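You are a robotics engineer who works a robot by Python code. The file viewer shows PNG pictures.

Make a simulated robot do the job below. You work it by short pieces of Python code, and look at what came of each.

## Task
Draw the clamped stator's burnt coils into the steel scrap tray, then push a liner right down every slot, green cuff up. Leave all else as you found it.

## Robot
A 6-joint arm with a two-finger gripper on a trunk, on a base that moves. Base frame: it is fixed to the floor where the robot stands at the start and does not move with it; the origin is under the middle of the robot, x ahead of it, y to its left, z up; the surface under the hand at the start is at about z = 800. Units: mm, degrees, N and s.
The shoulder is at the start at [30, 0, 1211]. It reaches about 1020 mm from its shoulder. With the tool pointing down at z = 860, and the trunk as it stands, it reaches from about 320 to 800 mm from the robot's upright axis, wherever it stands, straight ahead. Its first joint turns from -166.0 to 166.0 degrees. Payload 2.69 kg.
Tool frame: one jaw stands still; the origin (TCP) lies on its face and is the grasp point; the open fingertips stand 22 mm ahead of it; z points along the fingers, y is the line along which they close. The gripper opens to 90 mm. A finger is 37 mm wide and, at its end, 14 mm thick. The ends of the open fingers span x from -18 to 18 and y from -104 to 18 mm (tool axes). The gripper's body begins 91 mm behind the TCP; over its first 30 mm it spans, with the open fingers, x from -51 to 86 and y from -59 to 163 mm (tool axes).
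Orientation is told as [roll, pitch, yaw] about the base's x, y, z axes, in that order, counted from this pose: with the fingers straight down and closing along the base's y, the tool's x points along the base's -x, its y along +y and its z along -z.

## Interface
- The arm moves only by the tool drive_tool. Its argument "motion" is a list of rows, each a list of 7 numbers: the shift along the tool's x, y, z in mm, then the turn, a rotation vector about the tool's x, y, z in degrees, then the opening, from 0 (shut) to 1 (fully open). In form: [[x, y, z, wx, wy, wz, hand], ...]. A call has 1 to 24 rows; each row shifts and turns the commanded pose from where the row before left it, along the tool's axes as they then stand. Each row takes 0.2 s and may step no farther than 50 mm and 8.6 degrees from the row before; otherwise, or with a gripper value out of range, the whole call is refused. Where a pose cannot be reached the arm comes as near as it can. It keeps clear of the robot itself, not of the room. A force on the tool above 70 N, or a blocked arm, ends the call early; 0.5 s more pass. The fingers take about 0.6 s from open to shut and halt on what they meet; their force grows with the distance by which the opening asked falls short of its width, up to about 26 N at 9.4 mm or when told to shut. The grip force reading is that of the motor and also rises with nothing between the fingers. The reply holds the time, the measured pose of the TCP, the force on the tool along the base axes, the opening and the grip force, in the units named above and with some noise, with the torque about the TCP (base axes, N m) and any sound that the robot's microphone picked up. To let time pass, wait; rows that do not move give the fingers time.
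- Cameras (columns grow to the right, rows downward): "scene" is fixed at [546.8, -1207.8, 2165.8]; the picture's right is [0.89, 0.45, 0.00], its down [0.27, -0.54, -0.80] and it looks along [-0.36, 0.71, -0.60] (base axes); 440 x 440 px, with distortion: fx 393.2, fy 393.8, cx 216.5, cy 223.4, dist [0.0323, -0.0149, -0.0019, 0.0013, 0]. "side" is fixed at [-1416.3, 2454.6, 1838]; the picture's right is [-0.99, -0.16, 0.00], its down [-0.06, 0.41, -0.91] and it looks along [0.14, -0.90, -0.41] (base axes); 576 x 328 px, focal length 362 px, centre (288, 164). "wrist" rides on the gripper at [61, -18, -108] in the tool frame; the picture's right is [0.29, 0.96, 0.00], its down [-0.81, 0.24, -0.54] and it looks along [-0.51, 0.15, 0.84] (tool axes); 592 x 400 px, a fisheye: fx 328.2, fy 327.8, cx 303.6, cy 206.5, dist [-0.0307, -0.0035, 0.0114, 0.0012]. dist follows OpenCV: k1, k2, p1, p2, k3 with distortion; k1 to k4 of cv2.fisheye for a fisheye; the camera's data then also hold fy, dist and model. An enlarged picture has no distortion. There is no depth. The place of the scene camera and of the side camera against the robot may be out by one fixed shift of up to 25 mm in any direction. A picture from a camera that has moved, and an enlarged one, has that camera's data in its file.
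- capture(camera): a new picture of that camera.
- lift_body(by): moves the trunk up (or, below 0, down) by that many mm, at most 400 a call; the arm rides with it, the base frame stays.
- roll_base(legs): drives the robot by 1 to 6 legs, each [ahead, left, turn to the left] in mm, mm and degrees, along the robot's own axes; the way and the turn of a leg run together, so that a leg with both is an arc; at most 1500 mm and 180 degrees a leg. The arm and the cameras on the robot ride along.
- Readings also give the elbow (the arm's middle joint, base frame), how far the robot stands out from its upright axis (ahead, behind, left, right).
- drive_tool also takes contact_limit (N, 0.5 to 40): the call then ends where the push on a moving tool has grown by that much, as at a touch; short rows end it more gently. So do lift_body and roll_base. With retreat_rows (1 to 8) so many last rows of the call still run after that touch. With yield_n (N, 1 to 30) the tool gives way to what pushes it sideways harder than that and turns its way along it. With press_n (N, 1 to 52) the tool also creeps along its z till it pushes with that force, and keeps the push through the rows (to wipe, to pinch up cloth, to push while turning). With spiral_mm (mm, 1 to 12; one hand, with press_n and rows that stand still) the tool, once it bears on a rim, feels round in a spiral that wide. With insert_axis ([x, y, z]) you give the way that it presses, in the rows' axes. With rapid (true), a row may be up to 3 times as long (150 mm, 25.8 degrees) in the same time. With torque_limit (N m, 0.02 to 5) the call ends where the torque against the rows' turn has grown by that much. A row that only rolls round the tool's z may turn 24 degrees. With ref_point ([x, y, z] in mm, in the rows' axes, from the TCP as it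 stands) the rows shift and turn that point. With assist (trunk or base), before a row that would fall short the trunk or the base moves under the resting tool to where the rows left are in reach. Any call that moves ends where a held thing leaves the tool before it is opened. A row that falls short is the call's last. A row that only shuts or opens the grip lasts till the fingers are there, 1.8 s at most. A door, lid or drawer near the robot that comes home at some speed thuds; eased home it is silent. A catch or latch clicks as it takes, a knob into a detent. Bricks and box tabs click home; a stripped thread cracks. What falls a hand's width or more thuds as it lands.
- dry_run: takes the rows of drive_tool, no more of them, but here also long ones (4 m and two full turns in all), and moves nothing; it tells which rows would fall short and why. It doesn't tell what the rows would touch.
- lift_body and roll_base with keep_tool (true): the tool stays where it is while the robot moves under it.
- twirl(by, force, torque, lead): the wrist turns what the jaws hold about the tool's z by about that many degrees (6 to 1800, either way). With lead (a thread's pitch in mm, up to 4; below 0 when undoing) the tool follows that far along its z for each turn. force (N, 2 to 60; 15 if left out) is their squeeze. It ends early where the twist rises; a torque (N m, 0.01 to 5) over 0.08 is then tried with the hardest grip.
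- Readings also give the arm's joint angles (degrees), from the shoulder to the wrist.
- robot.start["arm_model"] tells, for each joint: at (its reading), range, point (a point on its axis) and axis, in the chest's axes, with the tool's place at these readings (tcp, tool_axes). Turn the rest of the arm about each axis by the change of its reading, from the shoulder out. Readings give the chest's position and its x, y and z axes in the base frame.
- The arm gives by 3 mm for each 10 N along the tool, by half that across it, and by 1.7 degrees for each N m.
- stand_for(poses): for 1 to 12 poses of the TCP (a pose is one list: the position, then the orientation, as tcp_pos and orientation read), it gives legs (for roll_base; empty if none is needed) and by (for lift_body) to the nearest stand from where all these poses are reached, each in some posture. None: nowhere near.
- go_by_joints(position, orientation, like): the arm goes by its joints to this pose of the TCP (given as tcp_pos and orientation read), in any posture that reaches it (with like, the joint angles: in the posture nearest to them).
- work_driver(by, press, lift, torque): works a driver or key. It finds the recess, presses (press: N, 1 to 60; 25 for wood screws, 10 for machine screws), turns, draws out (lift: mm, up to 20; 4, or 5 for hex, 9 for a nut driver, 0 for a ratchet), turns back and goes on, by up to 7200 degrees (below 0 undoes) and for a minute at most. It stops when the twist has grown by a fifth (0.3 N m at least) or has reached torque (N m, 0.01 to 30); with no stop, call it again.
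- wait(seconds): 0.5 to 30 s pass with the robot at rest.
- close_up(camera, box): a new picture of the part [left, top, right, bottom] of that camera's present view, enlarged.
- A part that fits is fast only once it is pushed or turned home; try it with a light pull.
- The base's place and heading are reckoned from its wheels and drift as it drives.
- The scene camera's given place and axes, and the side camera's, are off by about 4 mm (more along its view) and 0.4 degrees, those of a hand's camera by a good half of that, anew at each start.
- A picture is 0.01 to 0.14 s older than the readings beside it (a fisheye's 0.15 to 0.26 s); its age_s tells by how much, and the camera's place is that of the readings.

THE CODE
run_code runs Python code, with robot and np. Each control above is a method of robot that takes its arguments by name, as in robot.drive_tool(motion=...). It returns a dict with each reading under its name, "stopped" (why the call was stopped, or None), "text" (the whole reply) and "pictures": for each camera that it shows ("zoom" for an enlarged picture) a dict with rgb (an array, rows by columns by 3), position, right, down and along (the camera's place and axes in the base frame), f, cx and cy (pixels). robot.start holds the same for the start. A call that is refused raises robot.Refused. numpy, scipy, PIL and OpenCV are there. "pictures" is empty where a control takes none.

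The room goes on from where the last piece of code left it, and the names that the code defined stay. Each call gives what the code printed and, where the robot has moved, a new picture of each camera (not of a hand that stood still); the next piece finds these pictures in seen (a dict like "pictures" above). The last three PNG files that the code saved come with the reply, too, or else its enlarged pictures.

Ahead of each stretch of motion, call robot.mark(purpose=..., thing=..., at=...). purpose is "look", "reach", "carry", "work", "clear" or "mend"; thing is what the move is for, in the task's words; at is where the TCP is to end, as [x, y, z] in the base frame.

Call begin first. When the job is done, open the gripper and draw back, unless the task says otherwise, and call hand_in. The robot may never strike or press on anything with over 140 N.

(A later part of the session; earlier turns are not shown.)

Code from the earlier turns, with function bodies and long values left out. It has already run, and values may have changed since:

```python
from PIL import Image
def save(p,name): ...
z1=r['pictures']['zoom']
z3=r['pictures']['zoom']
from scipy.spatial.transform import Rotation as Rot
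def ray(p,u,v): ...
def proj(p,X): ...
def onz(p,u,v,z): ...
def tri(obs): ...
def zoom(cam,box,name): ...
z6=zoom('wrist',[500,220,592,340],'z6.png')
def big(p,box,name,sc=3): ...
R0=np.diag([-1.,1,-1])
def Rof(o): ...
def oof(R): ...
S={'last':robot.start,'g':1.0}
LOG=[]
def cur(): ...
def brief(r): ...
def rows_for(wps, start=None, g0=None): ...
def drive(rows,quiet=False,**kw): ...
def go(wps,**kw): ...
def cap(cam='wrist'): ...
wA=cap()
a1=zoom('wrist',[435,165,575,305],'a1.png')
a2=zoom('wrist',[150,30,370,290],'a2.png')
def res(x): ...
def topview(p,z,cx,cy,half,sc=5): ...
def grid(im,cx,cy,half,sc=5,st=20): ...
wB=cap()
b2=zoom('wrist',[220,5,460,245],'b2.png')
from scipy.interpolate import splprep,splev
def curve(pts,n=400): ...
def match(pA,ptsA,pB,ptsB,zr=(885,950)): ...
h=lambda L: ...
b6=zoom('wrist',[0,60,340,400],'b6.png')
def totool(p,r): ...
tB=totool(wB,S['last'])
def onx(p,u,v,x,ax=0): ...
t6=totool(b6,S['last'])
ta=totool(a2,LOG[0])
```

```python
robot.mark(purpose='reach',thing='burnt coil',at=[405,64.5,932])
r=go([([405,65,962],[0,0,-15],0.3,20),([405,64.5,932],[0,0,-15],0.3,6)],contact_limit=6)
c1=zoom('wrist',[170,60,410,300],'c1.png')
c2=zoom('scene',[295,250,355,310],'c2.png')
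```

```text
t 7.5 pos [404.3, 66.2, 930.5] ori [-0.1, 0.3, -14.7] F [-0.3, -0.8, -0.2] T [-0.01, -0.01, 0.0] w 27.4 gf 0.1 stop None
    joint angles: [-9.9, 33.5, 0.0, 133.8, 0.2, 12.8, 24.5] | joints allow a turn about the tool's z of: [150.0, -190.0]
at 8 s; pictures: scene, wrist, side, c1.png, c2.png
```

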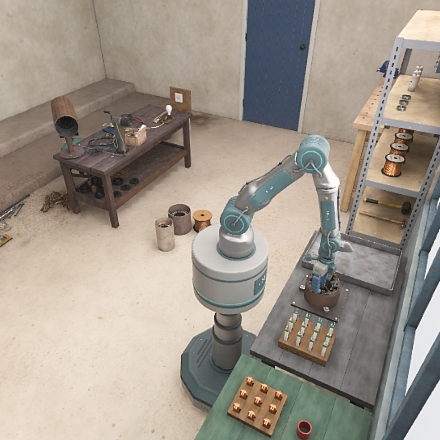

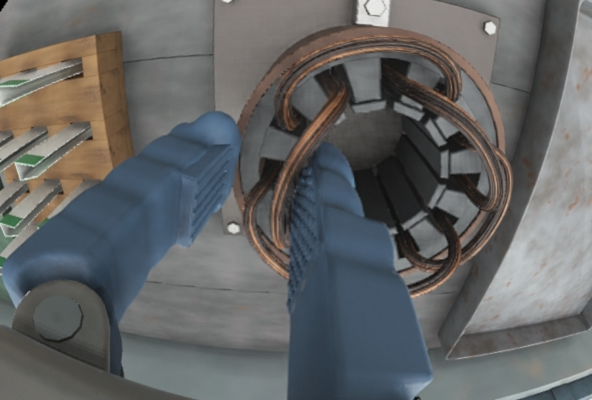

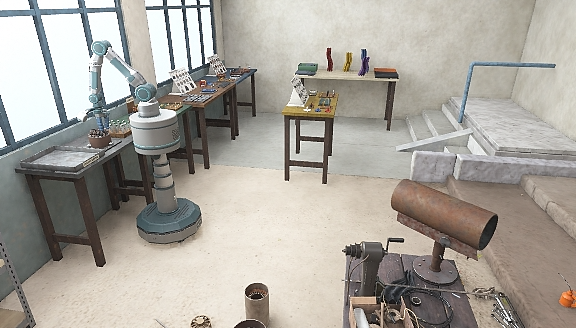

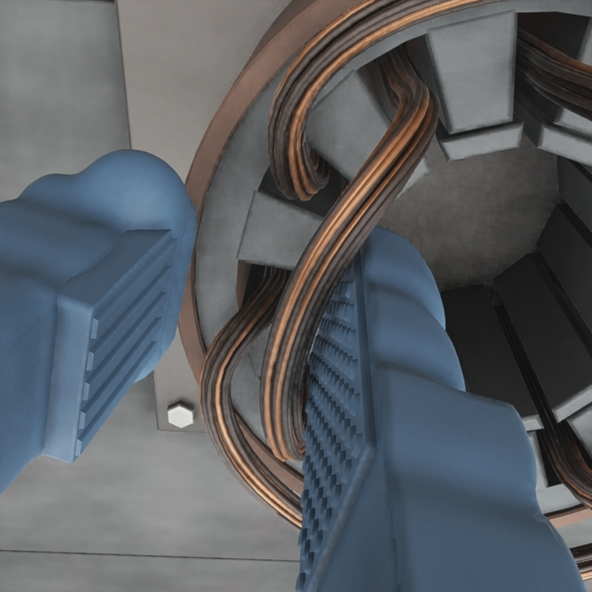

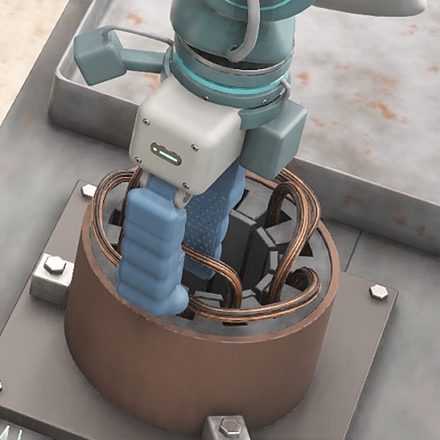

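```python
r=drive([[0,-2,0,0,0,0,0.15],[0,0,0,0,0,0,0.0]])
c1=zoom('wrist',[170,60,410,300],'c1.png')
for i in range(3):
    q=robot.capture(camera='wrist'); print({k:v for k,v in q.items() if k not in('pictures',)}, q['pictures']['wrist']['position'])
```

```text
t 8.2 pos [404.8, 64.1, 932.0] ori [0.0, 0.1, -14.5] F [0.7, 2.8, -0.2] T [0.07, -0.05, 0.18] w 8.1 gf 25.8 stop None
    joint angles: [-9.7, 33.4, 0.0, 134.0, 0.4, 12.7, 24.0] | joints allow a turn about the tool's z of: [150.0, -190.0]
{'stopped': None, 'text': 'taken', 'taken': ''} [ 341.8   62.  1039.6]
{'stopped': None, 'text': 'taken', 'taken': ''} [ 341.8   62.  1039.6]
{'stopped': None, 'text': 'taken', 'taken': ''} [ 341.8   62.  1039.6]
at 8 s; pictures: scene, wrist, side, c1.png
```

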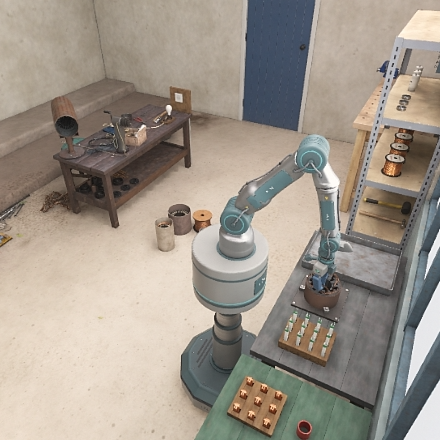

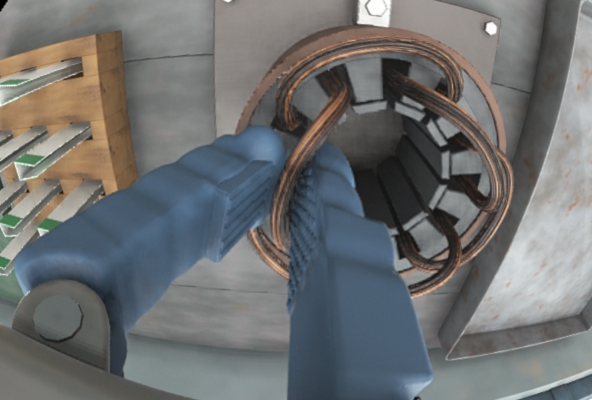

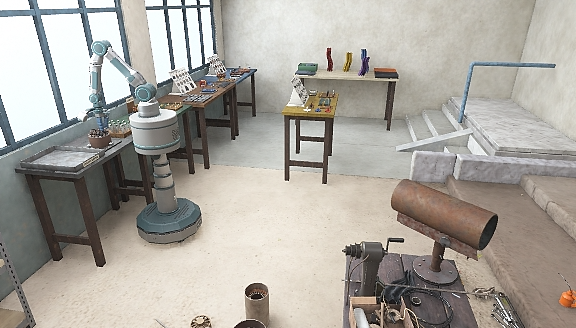

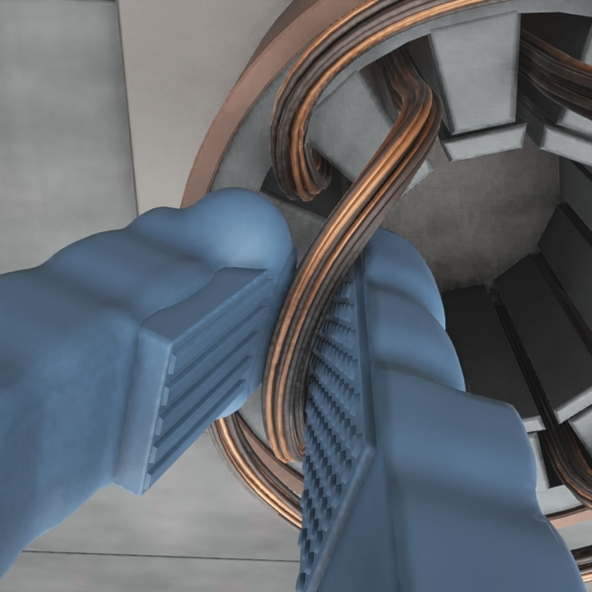

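```python
robot.mark(purpose='work',thing='burnt coil',at=[405,64,1060])
r=go([([404.8,64,950],None,0,3)],contact_limit=40)
c1=zoom('wrist',[170,60,410,300],'c1.png')
```

```text
t 10.1 pos [404.4, 64.8, 951.0] ori [0.0, 0.2, -14.8] F [-0.5, 0.4, -0.7] T [0.07, 0.04, -0.01] w 7.8 gf 25.6 stop None
    joint angles: [-9.7, 30.3, 0.0, 134.2, 0.5, 15.7, 24.1] | joints allow a turn about the tool's z of: [150.0, -190.0] | heard: pop
at 10 s; pictures: scene, wrist, side, c1.png
```

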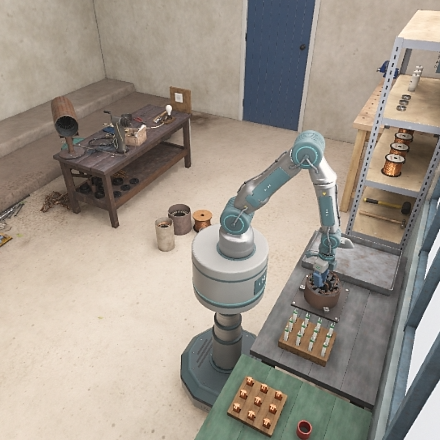

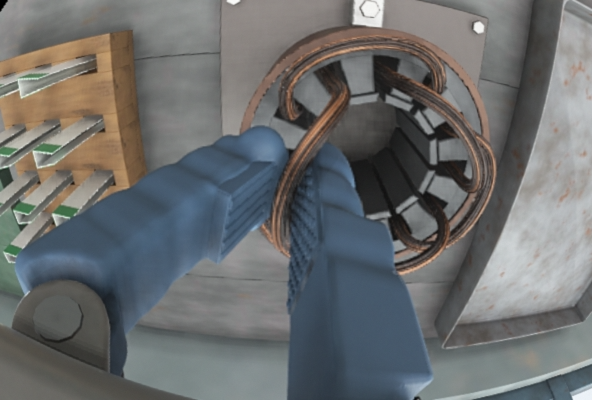

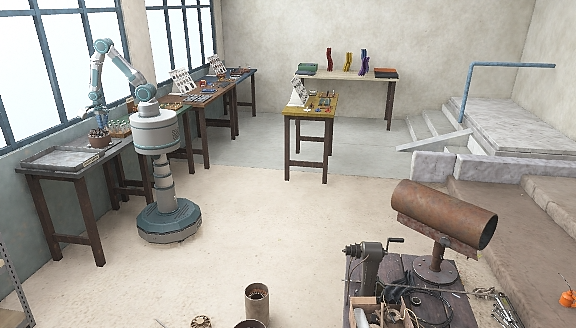

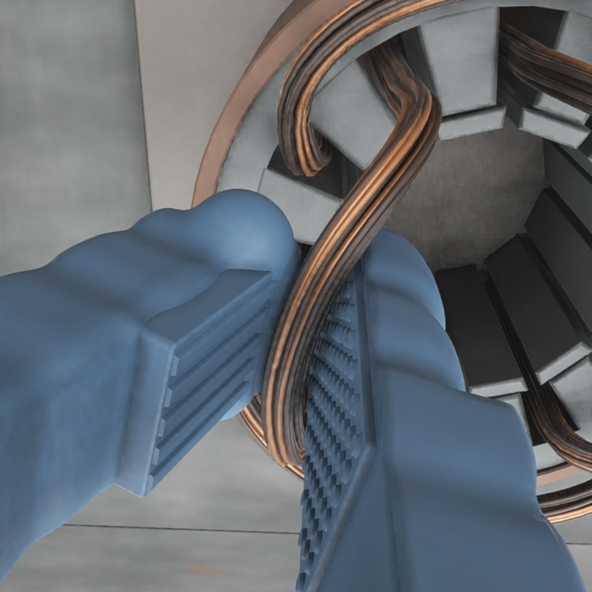

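```python
r=go([([404.6,64.5,1030],None,0,16),([404.6,64.5,1070],None,0,25)])
c1=zoom('wrist',[200,0,440,240],'c1.png')
c2=zoom('scene',[290,235,360,305],'c2.png')
c3=zoom('side',[60,90,150,150],'c3.png')
```

```text
t 12.6 pos [403.2, 64.9, 1070.1] ori [-0.1, 0.2, -14.8] F [-0.8, -0.3, -0.2] T [0.02, 0.01, 0.03] w 2.2 gf 23.0 stop None
    joint angles: [-9.8, 13.6, 0.0, 132.0, 0.1, 34.6, 24.5] | joints allow a turn about the tool's z of: [140.0, -190.0]
at 13 s; pictures: scene, wrist, side, c1.png, c2.png, c3.png
```

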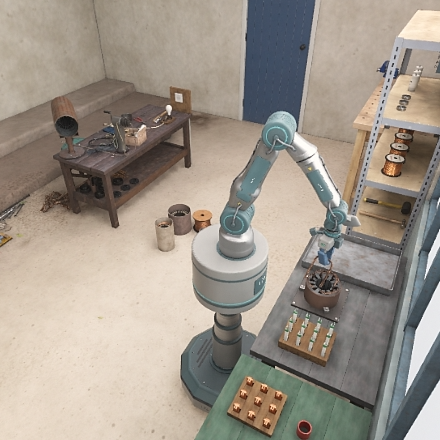

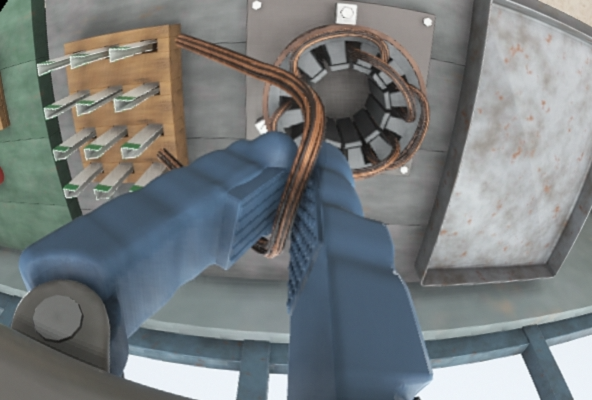

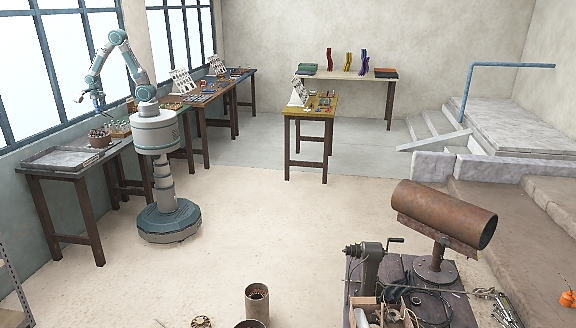

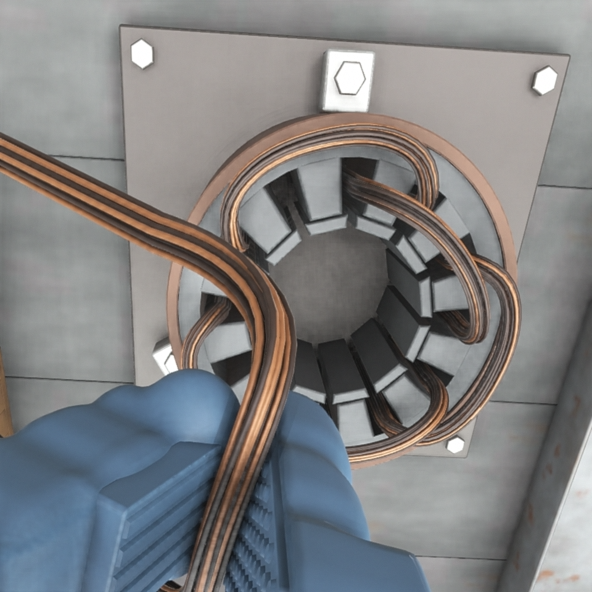

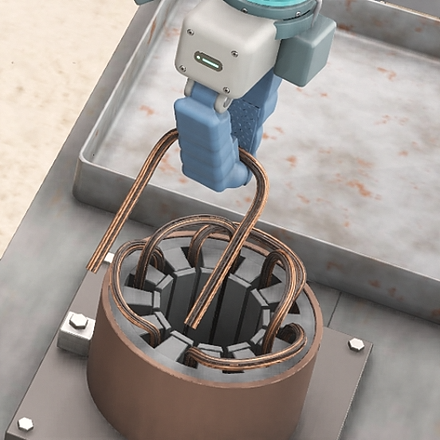

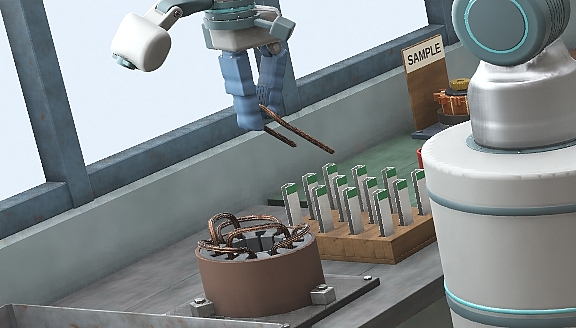

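```python
w=seen['wrist']
SH=np.array([2,12.6,-19.9])
def sc(p): q=dict(p);q['position']=p['position']+SH;return q
P,R=cur()
for a,b,c in [((178,40),(92,270),(333,152)),((160,153),(192,325),(295,146))]:
    X,e=tri([(w,*a),(sc(c2),*b)]);print(X,e,(R.T@(X-P)).round(), tri([(w,*a),(c3,*c)]))
for u,v in [(490,2),(420,283),(555,277),(592,200),(592,35)]: print(onz(w,u,v,845).round())
print(tri([(w,420,283),(wB,434,323)]))
```

```text
[349.5  -7.1 998.8] [2.3, 2.3] [ 33. -83.  72.] (array([ 345.7,   -5.8, 1006.2]), [1.7, 1.7])
[420.  -26.3 997.8] [2.7, 2.7] [-40. -84.  72.] (array([ 413.2,  -22.1, 1007.5]), [0.0, 0.0])
[284. 261. 845.]
[683. 251. 845.]
[696. 561. 845.]
[522. 554. 845.]
[274. 436. 845.]
(array([676. , 249.4, 851.4]), [1.7, 1.7])
at 13 s; pictures: none, as the robot has not moved
```

```python
s0=sc(seen['scene'])
print([onz(s0,345,240,z).round() for z in(0,150,300)])
def tilt(yaw,t): return list(oof(Rot.from_euler('z',yaw,degrees=True).as_matrix()@Rot.from_euler('x',t,degrees=True).as_matrix()@R0))
robot.mark(purpose='carry',thing='burnt coil',at=[615,420,856])
r=go([([500,260,1040],tilt(-15,-5),0),([590,390,950],tilt(-15,-12),0),([615,420,885],tilt(-15,-15),0,30)])
r=go([([615,420,852],None,0,5)],contact_limit=4)
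c2=zoom('scene',[320,220,410,310],'c2.png')
```

```text
[array([ 356., 1626.,    0.]), array([ 369., 1429.,  150.]), array([ 383., 1232.,  300.])]
t 16.4 pos [617.4, 419.3, 885.9] ori [-15.0, 0.0, -14.9] F [-0.4, 0.6, 0.1] T [0.05, -0.03, 0.03] w 2.2 gf 22.9 stop None
    joint angles: [-38.5, 80.7, 0.0, 33.3, -9.1, 78.0, 56.2] | joints allow a turn about the tool's z of: [110.0, -220.0]
t 18.4 pos [613.3, 419.9, 851.4] ori [-15.0, 0.0, -14.8] F [0.1, -0.3, -0.5] T [0.02, 0.0, 0.01] w 2.1 gf 23.6 stop None
    joint angles: [-38.7, 84.8, 0.0, 30.3, -9.1, 77.0, 56.6] | joints allow a turn about the tool's z of: [110.0, -220.0]
at 18 s; pictures: scene, wrist, side, c2.png
```

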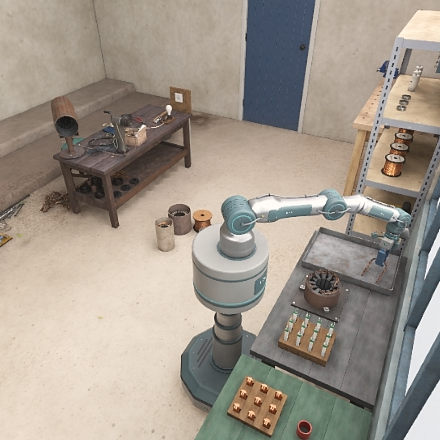

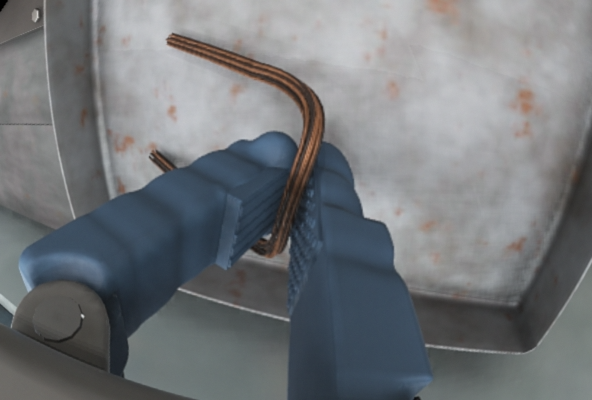

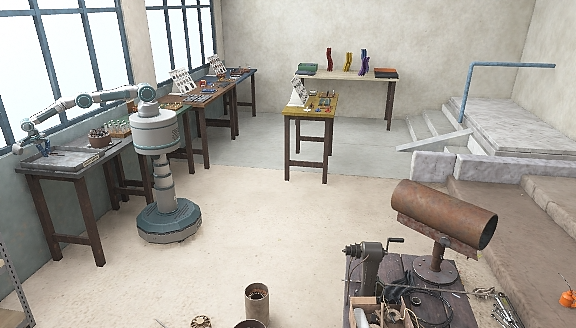

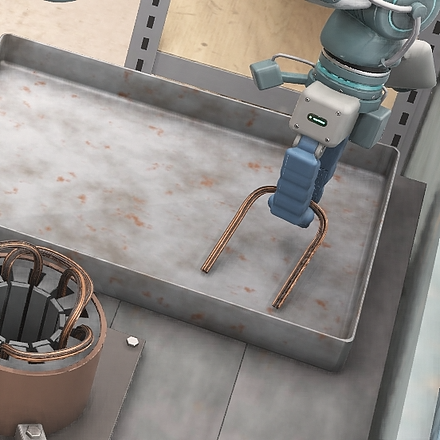

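```python
def camtool(w,r):
    t=totool(w,r); return t['position'].round(1),t['right'].round(4),t['along'].round(4)
print(camtool(robot.start['pictures']['wrist'],robot.start));print(camtool(wA,LOG[0]));print(camtool(wB,LOG[1]));print(camtool(w,LOG[5]));print(camtool(seen['wrist'],LOG[-1]))
CAL=[]
_drive=drive
def drive(rows,quiet=False,**kw):
    r=_drive(rows,quiet=quiet,**kw)
    pw=r['pictures'].get('wrist') or cap()
    CAL.append(({k:v for k,v in pw.items() if k!='rgb'},{k:v for k,v in r.items() if k!='pictures'},rows,kw)); S['w']=pw
    return r
robot.mark(purpose='clear',thing='burnt coil',at=[612,415,900])
r=drive([[0,0,0,0,0,0,0.3]])
r=go([([610,412,900],None,0.3,25)])
robot.mark(purpose='reach',thing='burnt coil',at=[378,140,985])
r=go([([500,280,990],[0,0,15],0.3),([385,148,990],[0,0,43],0.3),([376,141,975],[0,0,45],0.3,10)])
for c in CAL: print(camtool(c[0],c[1]))
d1=zoom('wrist',[170,20,450,300],'d1.png')
Image.fromarray(grid(topview(d1,932,415,105,90),415,105,90)).save('t1.png')
```

```text
(array([  59.2,  -19.1, -109. ]), array([0.2885, 0.9575, 0.0018]), array([-0.5141,  0.1533,  0.8439]))
(array([  61.4,  -19.4, -108.8]), array([0.2892, 0.9573, 0.0011]), array([-0.5109,  0.1534,  0.8459]))
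(array([  60.9,  -19.1, -108.9]), array([2.882e-01, 9.576e-01, 4.000e-04]), array([-0.5131,  0.1541,  0.8443]))
(array([  59.7,  -19.3, -108. ]), array([ 0.2875,  0.9577, -0.0024]), array([-0.5128,  0.1559,  0.8442]))
(array([  59.8,  -18.2, -108.8]), array([ 0.2879,  0.9577, -0.001 ]), array([-0.5131,  0.1552,  0.8442]))
t 19.0 pos [614.0, 419.7, 851.3] ori [-15.1, 0.1, -14.9] F [-0.9, 0.3, -0.7] T [0.02, 0.03, -0.01] w 27.0 gf 0.0 stop None
    mean force: [-0.08, -0.3, -0.51] | joint angles: [-38.7, 84.8, 0.0, 30.3, -9.1, 77.1, 56.5] | joints allow a turn about the tool's z of: [110.0, -220.0]
t 20.5 pos [609.9, 414.0, 900.1] ori [-15.1, 0.0, -14.9] F [-0.1, -0.4, 0.2] T [-0.02, 0.01, 0.0] w 27.0 gf 0.1 stop None
    joint angles: [-38.5, 76.5, 0.0, 40.3, -9.2, 75.4, 56.7] | joints allow a turn about the tool's z of: [110.0, -230.0]
t 23.2 pos [375.3, 138.0, 974.8] ori [0.0, -0.2, 44.9] F [-0.2, -0.5, 0.4] T [-0.03, -0.03, -0.02] w 27.0 gf 0.0 stop None
    joint angles: [-21.8, 26.1, 0.0, 135.8, 0.5, 17.9, -23.6] | joints allow a turn about the tool's z of: [190.0, -150.0]
(array([  60.6,  -18.9, -108.6]), array([ 2.891e-01,  9.573e-01, -9.000e-04]), array([-0.514 ,  0.1561,  0.8435]))
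(array([  59.8,  -19.2, -109. ]), array([ 0.2881,  0.9576, -0.001 ]), array([-0.5121,  0.1549,  0.8449]))
(array([  60. ,  -18.6, -108.3]), array([2.857e-01, 9.584e-01, 8.000e-04]), array([-0.5148,  0.1528,  0.8436]))
at 23 s; pictures: scene, wrist, side, d1.png, t1.png
```

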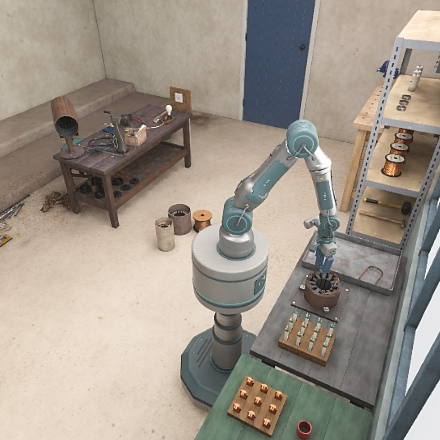

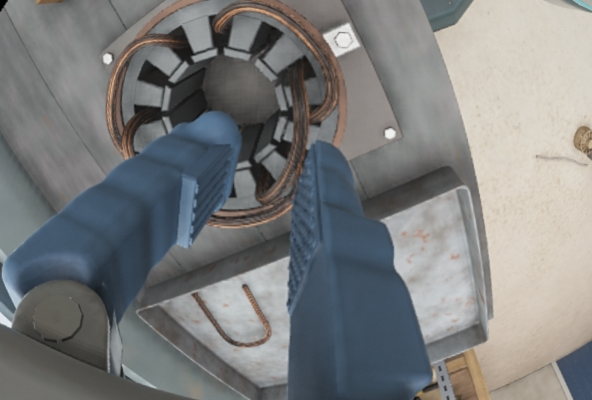

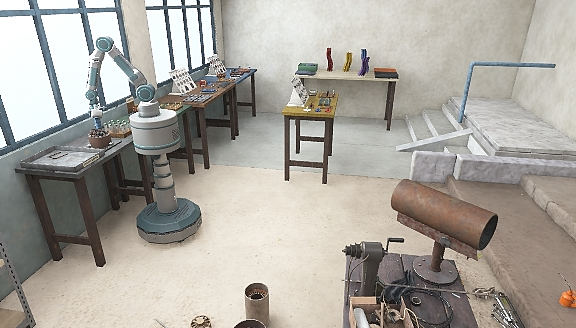

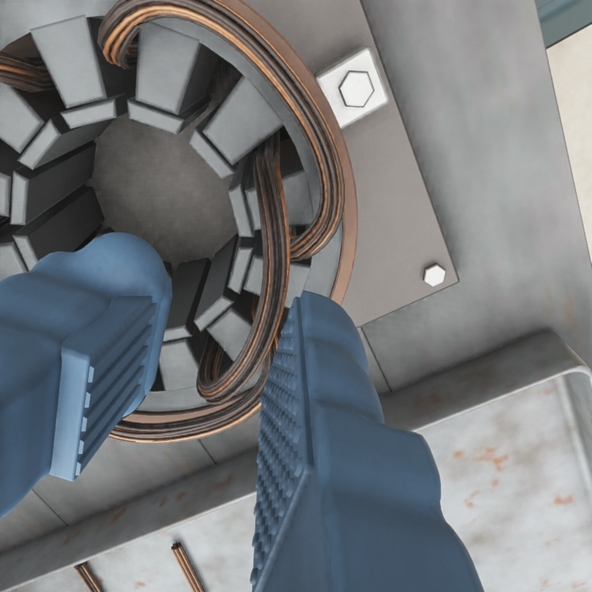

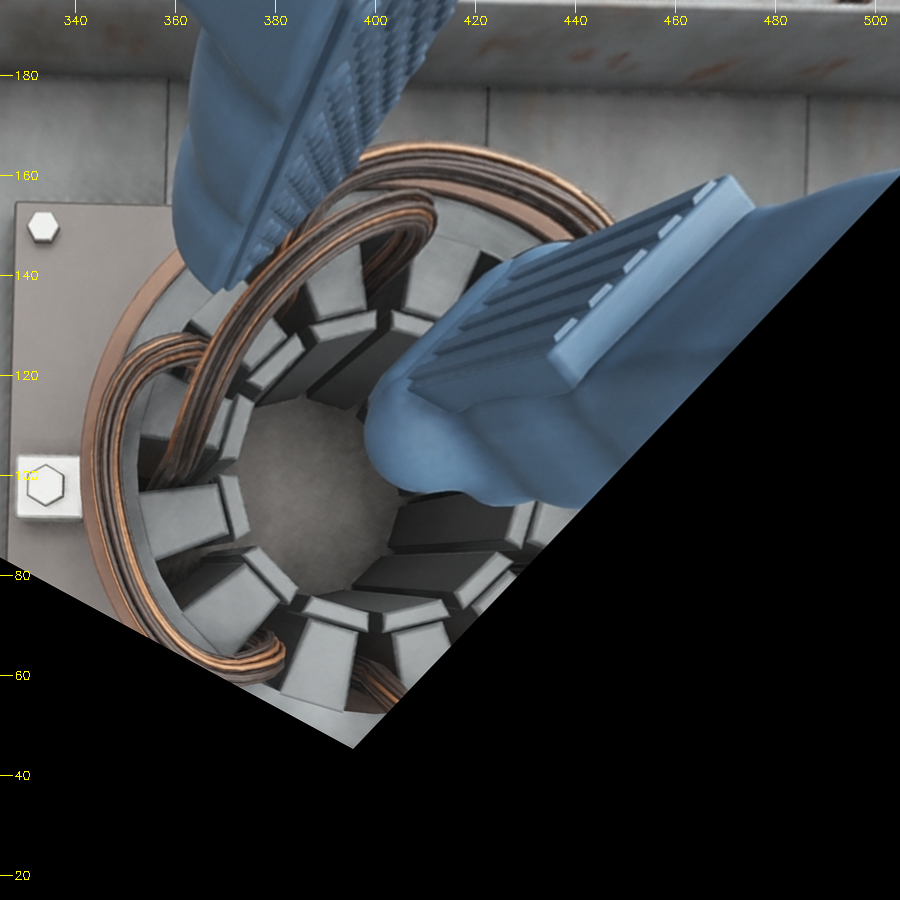

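```python
CAMP=np.array([60.2,-19.0,-108.7])
def camR(p):
    M=np.array([p['right'],p['down'],p['along']]).T
    U,_,Vt=np.linalg.svd(M); return U@Vt
def calib():
    global CAMP,CAMR
    L=[(robot.start['pictures']['wrist'],robot.start),(wA,LOG[0]),(wB,LOG[1])]+[(c[0],c[1]) for c in CAL]
    CAMR=Rot.from_matrix([Rof(r['orientation']).T@camR(p) for p,r in L]).mean().as_matrix()
    CAMP=np.mean([(camR(p)@CAMR.T).T@(p['position']-np.array(r['tcp_pos'])) for p,r in L],0)
calib();print(CAMP)
def poseof(p):
    R=camR(p)@CAMR.T; return np.array(p['position'])-R@CAMP,R
def cur(): return poseof(S['w'])
def show(): P,R=cur();print('   est',P.round(1),oof(R).round(2))
show()
C=np.array([415,102.5])
def pol(r,a,z): return [C[0]+r*np.cos(np.radians(a)),C[1]+r*np.sin(np.radians(a)),z]
G=pol(54,135,931.5)
robot.mark(purpose='reach',thing='burnt coil',at=G)
r=go([(pol(55,135,955),[0,0,45],0.3,10),(G,[0,0,45],0.3,5)],contact_limit=6);show()
if not r['stopped']:
    r=drive([[0,-1,0,0,0,0,0.15],[0,0,0,0,0,0,0.0]]);show()
d2=zoom('wrist',[170,60,410,300],'d2.png')
```

```text
[  60.34001539  -19.05324358 -108.7780031 ]
   est [375.4 138.6 974.4] [-0.   -0.29 44.76]
t 25.4 pos [376.6, 141.0, 942.5] ori [0.3, 0.0, 45.2] F [-0.1, 1.0, -1.0] T [0.01, -0.02, 0.0] w 27.0 gf 0.1 stop stopped in row 6: the force on the tool changed by as much as was asked; the commanded pose now lies on the row's line, as far along as the tool got
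    joint angles: [-22.1, 31.3, 0.0, 135.1, 0.7, 13.5, -23.9] | joints allow a turn about the tool's z of: [190.0, -150.0] | heard: pop | stopped in row 6: the force on the tool changed by as much as was asked; the commanded pose now lies on the row's line, as far along as the tool got
   est [376.  140.7 941.2] [ 0.27 -0.09 45.2 ]
at 25 s; pictures: scene, wrist, side, d2.png
```

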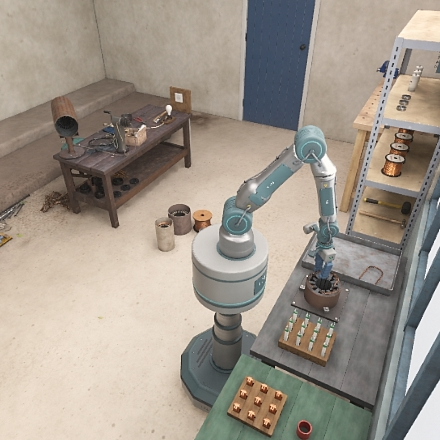

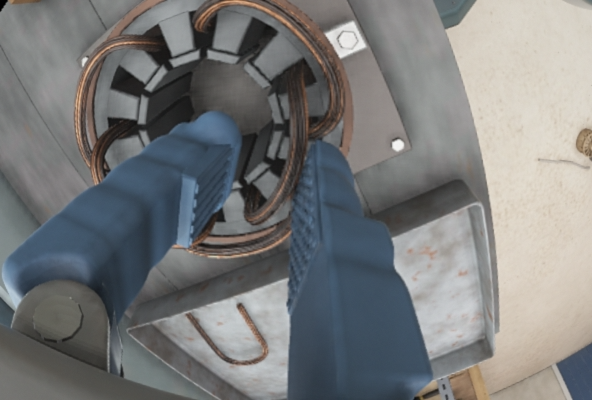

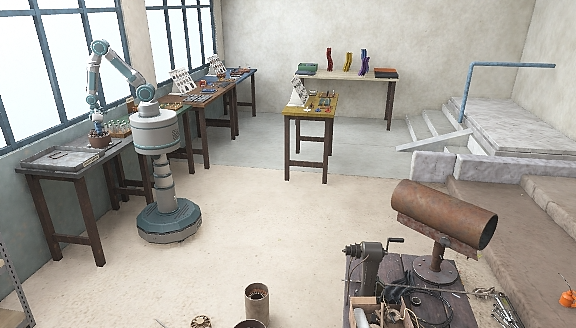

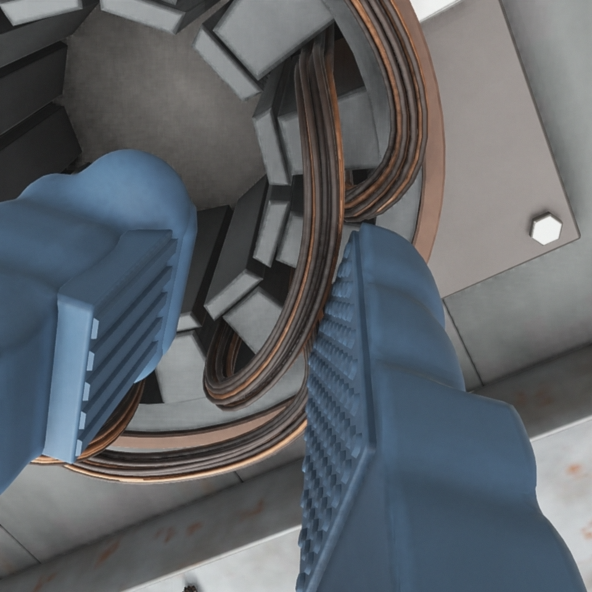

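```python
ims=[grid(topview(p,932,390,130,45,6),390,130,45,6,10) for p in (d1,d2)]
Image.fromarray(np.hstack(ims)).save('t2.png')
d3=zoom('scene',[305,255,345,295],'d3.png')
d4=zoom('side',[80,112,120,142],'d4.png')
```

```text
at 25 s; pictures: t2.png, d3.png, d4.png
```

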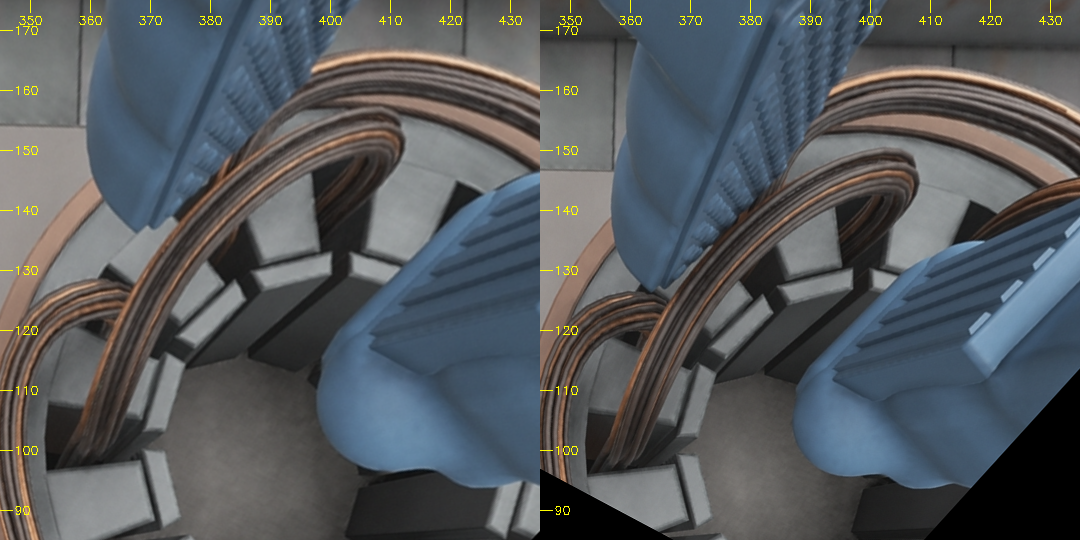

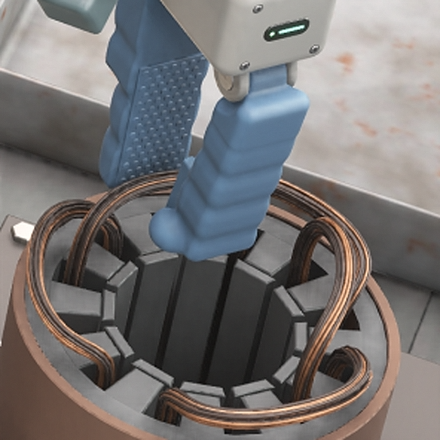

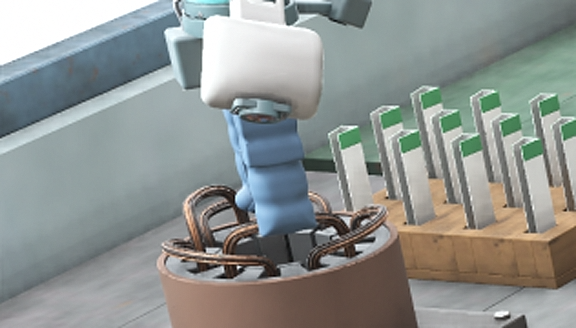

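```python
G=pol(57.5,135,928.5)
robot.mark(purpose='reach',thing='burnt coil',at=G)
r=go([(pol(57.5,135,941),[0,0,45],0.33,5),(G,[0,0,45],0.33,3.5)],contact_limit=5);show()
d2b=zoom('wrist',[170,60,410,300],'d2.png')
d3=zoom('scene',[305,255,345,295],'d3.png')
```

```text
t 27.5 pos [374.4, 144.3, 931.3] ori [-0.1, 0.3, 44.9] F [-0.3, 0.3, 0.3] T [0.0, 0.01, 0.01] w 29.9 gf 0.0 stop None
    joint angles: [-22.8, 33.3, 0.0, 134.8, -0.9, 12.0, -21.3] | joints allow a turn about the tool's z of: [190.0, -150.0]
   est [373.6 144.  929.4] [-0.11  0.23 44.95]
at 28 s; pictures: scene, wrist, side, d2.png, d3.png
```

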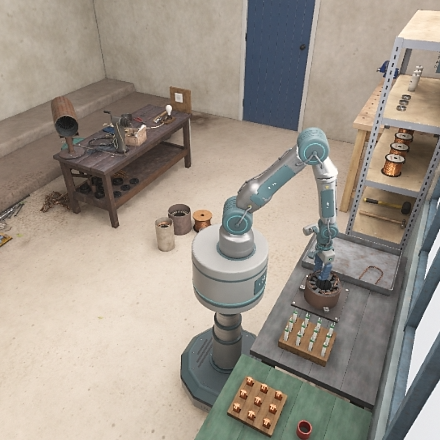

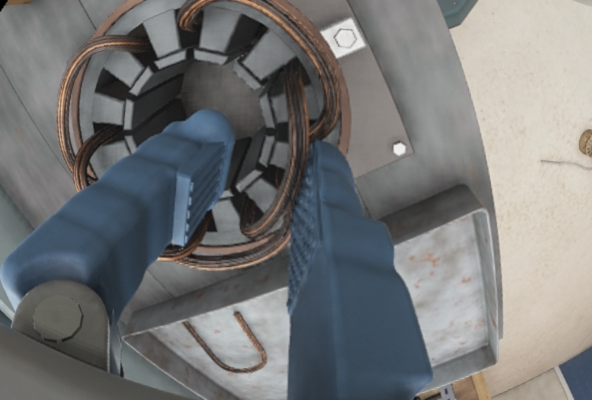

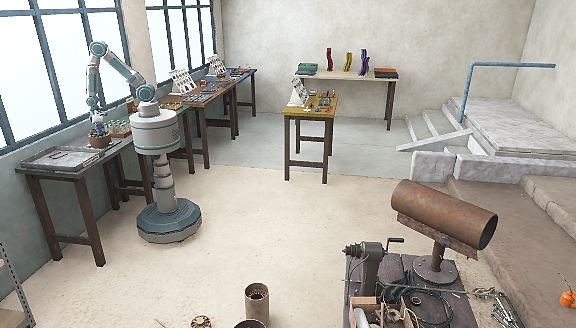

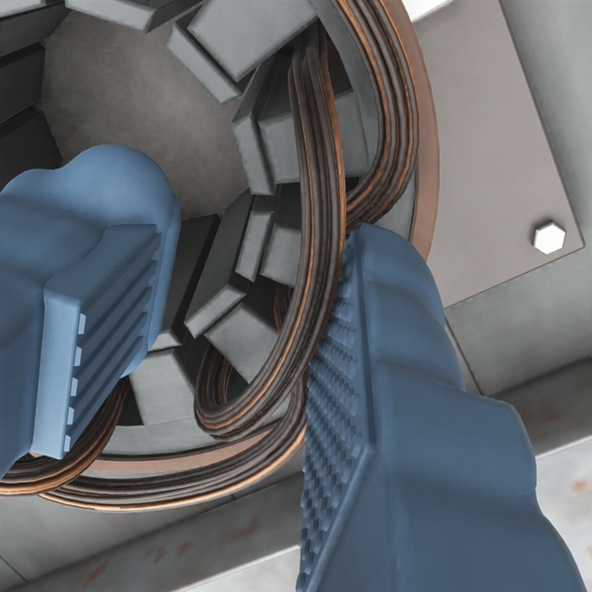

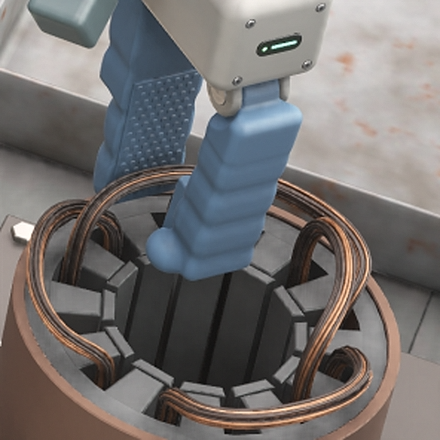

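```python
r=drive([[0,-3,0,0,0,0,0.15],[0,0,0,0,0,0,0.0]]);show()
P,R=cur()
robot.mark(purpose='work',thing='burnt coil',at=[P[0],P[1],1060])
if r['grip_width']>3:
    r=go([([P[0],P[1],950],None,0,5),([P[0],P[1],1015],None,0,16),([P[0],P[1],1055],None,0,25)]);show()
d2b=zoom('wrist',[170,0,470,300],'d2.png')
d3=zoom('scene',[285,230,355,300],'d3.png')
```

```text
t 28.5 pos [376.8, 142.8, 929.0] ori [0.0, 0.3, 44.9] F [0.0, 0.1, 0.0] T [0.04, 0.02, 0.0] w 8.8 gf 25.6 stop None
    joint angles: [-22.5, 33.5, 0.0, 134.5, -0.8, 12.2, -21.7] | joints allow a turn about the tool's z of: [190.0, -150.0]
   est [375.7 141.9 927.6] [-4.000e-02  3.700e-01  4.495e+01]
t 31.4 pos [378.6, 142.5, 1059.0] ori [0.0, 0.2, 44.9] F [0.4, 0.0, -1.1] T [-0.02, 0.04, -0.02] w 8.8 gf 26.1 stop None
    joint angles: [-22.4, 14.7, 0.0, 133.2, -0.3, 32.3, -22.2] | joints allow a turn about the tool's z of: [190.0, -150.0]
   est [ 376.8  141.7 1057.1] [-2.000e-02  3.700e-01  4.496e+01]
at 31 s; pictures: scene, wrist, side, d2.png, d3.png
```

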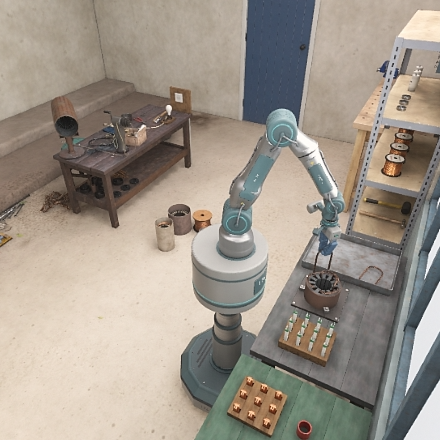

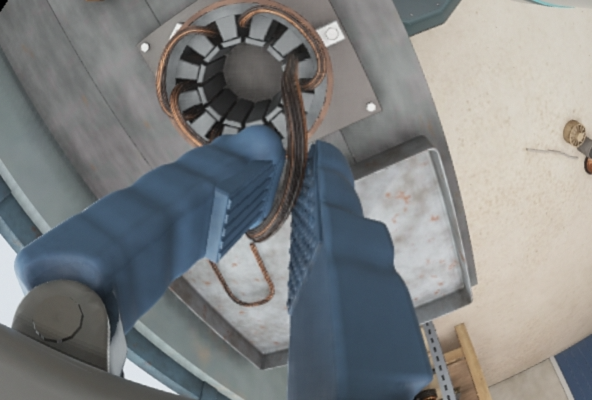

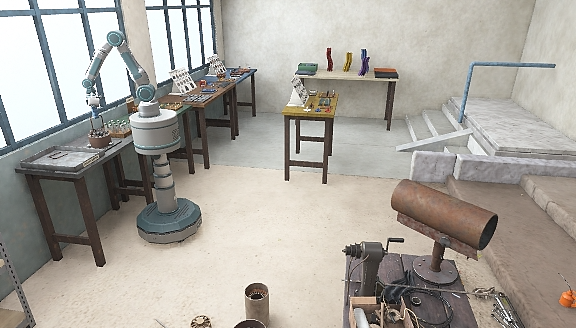

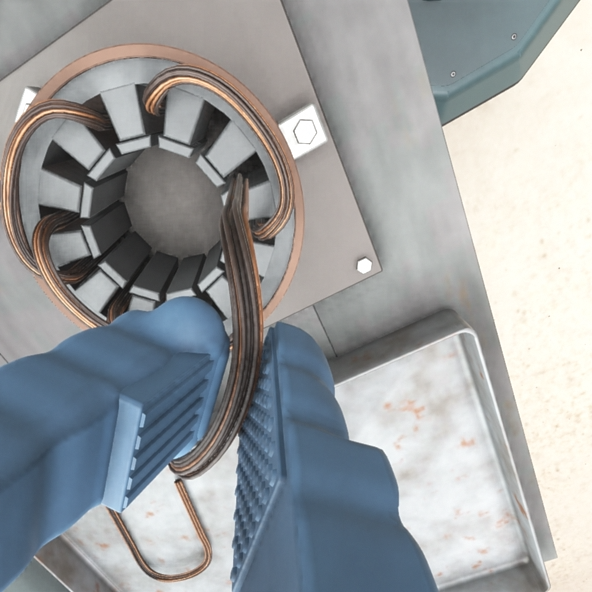

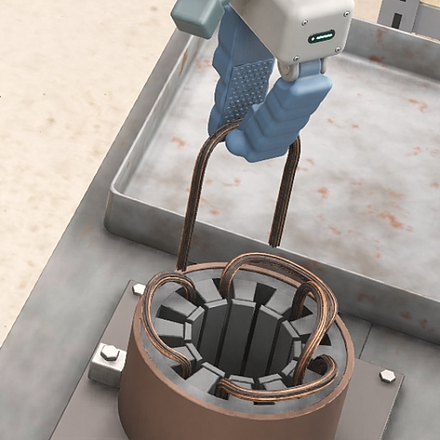

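```python
robot.mark(purpose='carry',thing='burnt coil',at=[490,410,872])
wps=[([420,270,1040],tilt(25,15),0),([470,370,970],tilt(5,45),0),([490,410,900],tilt(0,62),0,30)]
rows=rows_for(wps); print(len(rows), robot.dry_run(motion=rows)['text'])
r=drive(rows)
r=go([([490,410,866],None,0,5)],contact_limit=3);show()
c2=zoom('scene',[300,215,400,315],'c2.png')
```

```text
12 every row is in reach
t 34.3 pos [491.0, 412.2, 901.7] ori [62.0, -0.3, -0.1] F [-0.2, -0.2, -0.9] T [-0.02, -0.01, 0.02] w 8.8 gf 26.0 stop None
    joint angles: [-23.6, 61.2, 0.0, 105.6, 106.8, 57.4, -76.2] | joints allow a turn about the tool's z of: [240.0, -90.0]
t 36.5 pos [487.2, 408.2, 864.5] ori [62.0, -0.2, 0.0] F [-0.3, -0.3, -0.2] T [0.04, 0.06, 0.02] w 8.8 gf 26.0 stop None
    joint angles: [-23.5, 66.0, 0.0, 103.3, 108.0, 58.3, -78.9] | joints allow a turn about the tool's z of: [250.0, -90.0]
   est [486.8 408.8 864.8] [61.96 -0.14  0.  ]
at 37 s; pictures: scene, wrist, side, c2.png
```

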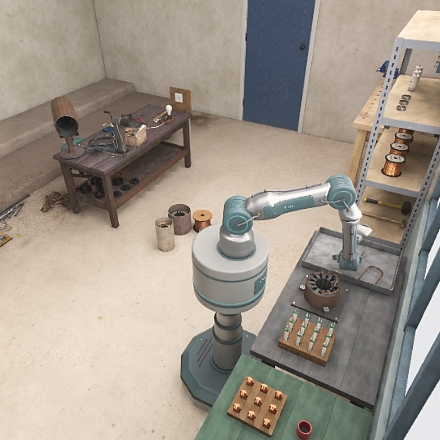

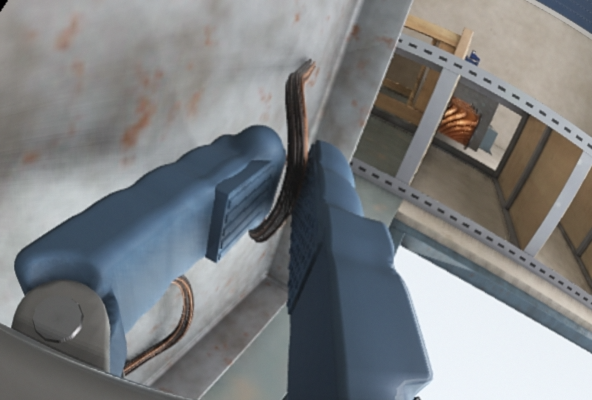

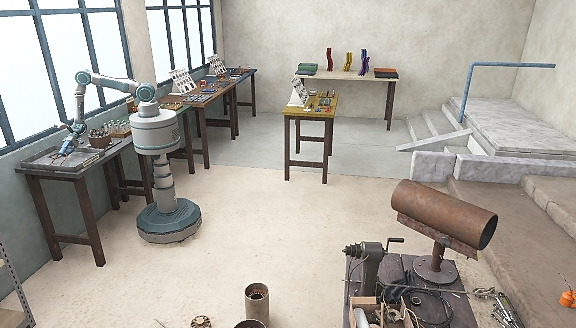

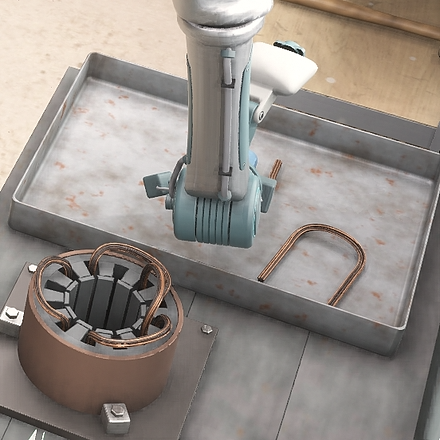

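```python
robot.mark(purpose='clear',thing='burnt coil',at=[487,365,890])
r=drive([[0,0,0,0,0,0,0.22],[0,0,-12,0,0,0,0.22],[0,2,-20,0,0,0,0.22],[0,8,-20,0,0,0,0.25]])
robot.mark(purpose='reach',thing='burnt coil',at=pol(57,15,975))
rows=rows_for([([480,320,960],tilt(-15,40),0.3),([475,170,1000],tilt(-62,5),0.33),(pol(57,15,975),[0,0,-75],0.33,30)])
print(len(rows), robot.dry_run(motion=rows)['text'])
r=drive(rows);show()
e1=zoom('wrist',[130,0,430,300],'e1.png')
Image.fromarray(grid(topview(e1,932,415,105,90),415,105,90)).save('t1.png')
```

```text
t 38.2 pos [488.6, 366.4, 901.2] ori [61.9, -0.1, -0.2] F [0.0, 0.1, 0.1] T [-0.02, 0.04, 0.03] w 22.7 gf 0.1 stop None
    joint angles: [-19.0, 60.7, 0.0, 108.8, 103.7, 59.0, -78.8] | joints allow a turn about the tool's z of: [250.0, -90.0]
13 every row is in reach
t 41.4 pos [469.7, 117.3, 972.8] ori [-0.1, 0.4, -74.7] F [0.3, -0.5, 0.2] T [0.03, 0.03, 0.02] w 29.5 gf 0.0 stop None
    joint angles: [-14.8, 32.5, 0.0, 121.4, 0.7, 26.0, 88.9] | joints allow a turn about the tool's z of: [80.0, -260.0]
   est [469.8 116.7 972.6] [ -0.08   0.22 -74.73]
at 41 s; pictures: scene, wrist, side, e1.png, t1.png
```

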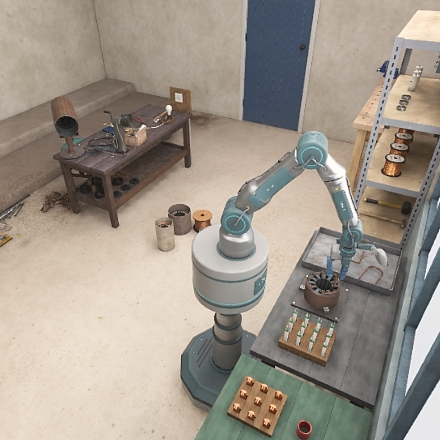

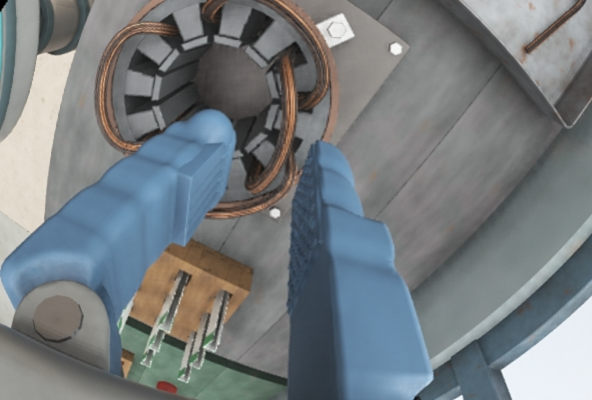

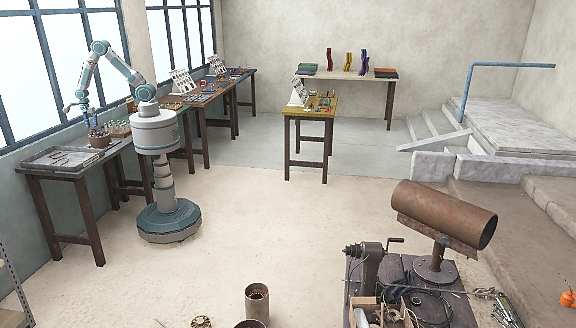

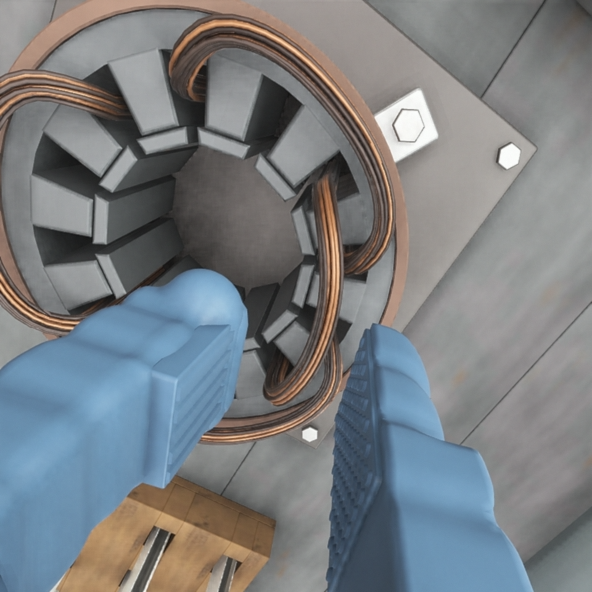

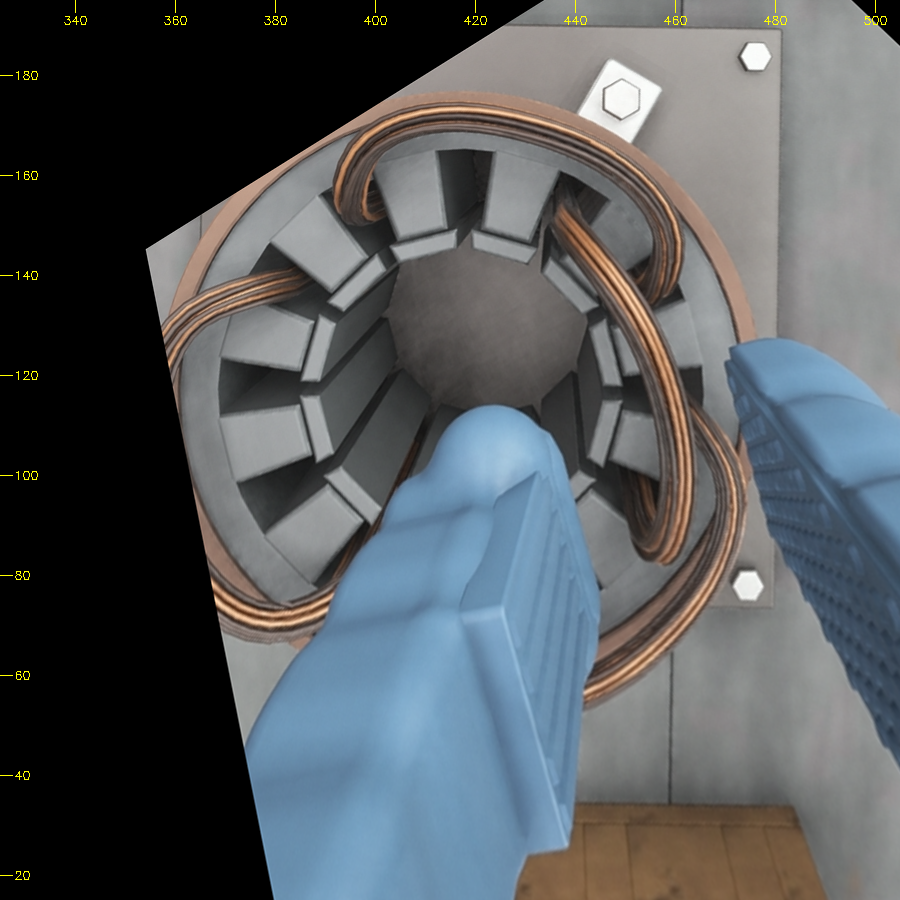

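```python
VIEWS={'z3':z3,'wA':wA,'b2':b2,'d1':d1,'e1':e1}
G=pol(55.5,15,931.5)
robot.mark(purpose='reach',thing='burnt coil',at=G)
r=go([(pol(56,15,956),[0,0,-75],0.33,10),(G,[0,0,-75],0.33,5)],contact_limit=5);show()
e2=zoom('wrist',[170,60,410,300],'e2.png')
```

```text
t 43.5 pos [469.1, 117.7, 931.9] ori [-0.1, 0.3, -75.2] F [-0.2, 0.1, 0.3] T [0.01, 0.01, -0.05] w 29.5 gf 0.0 stop None
    joint angles: [-14.9, 37.9, 0.0, 121.1, 0.5, 21.0, 89.7] | joints allow a turn about the tool's z of: [80.0, -260.0]
   est [470.8 117.8 930.7] [ -0.12   0.19 -75.22]
at 44 s; pictures: scene, wrist, side, e2.png
```

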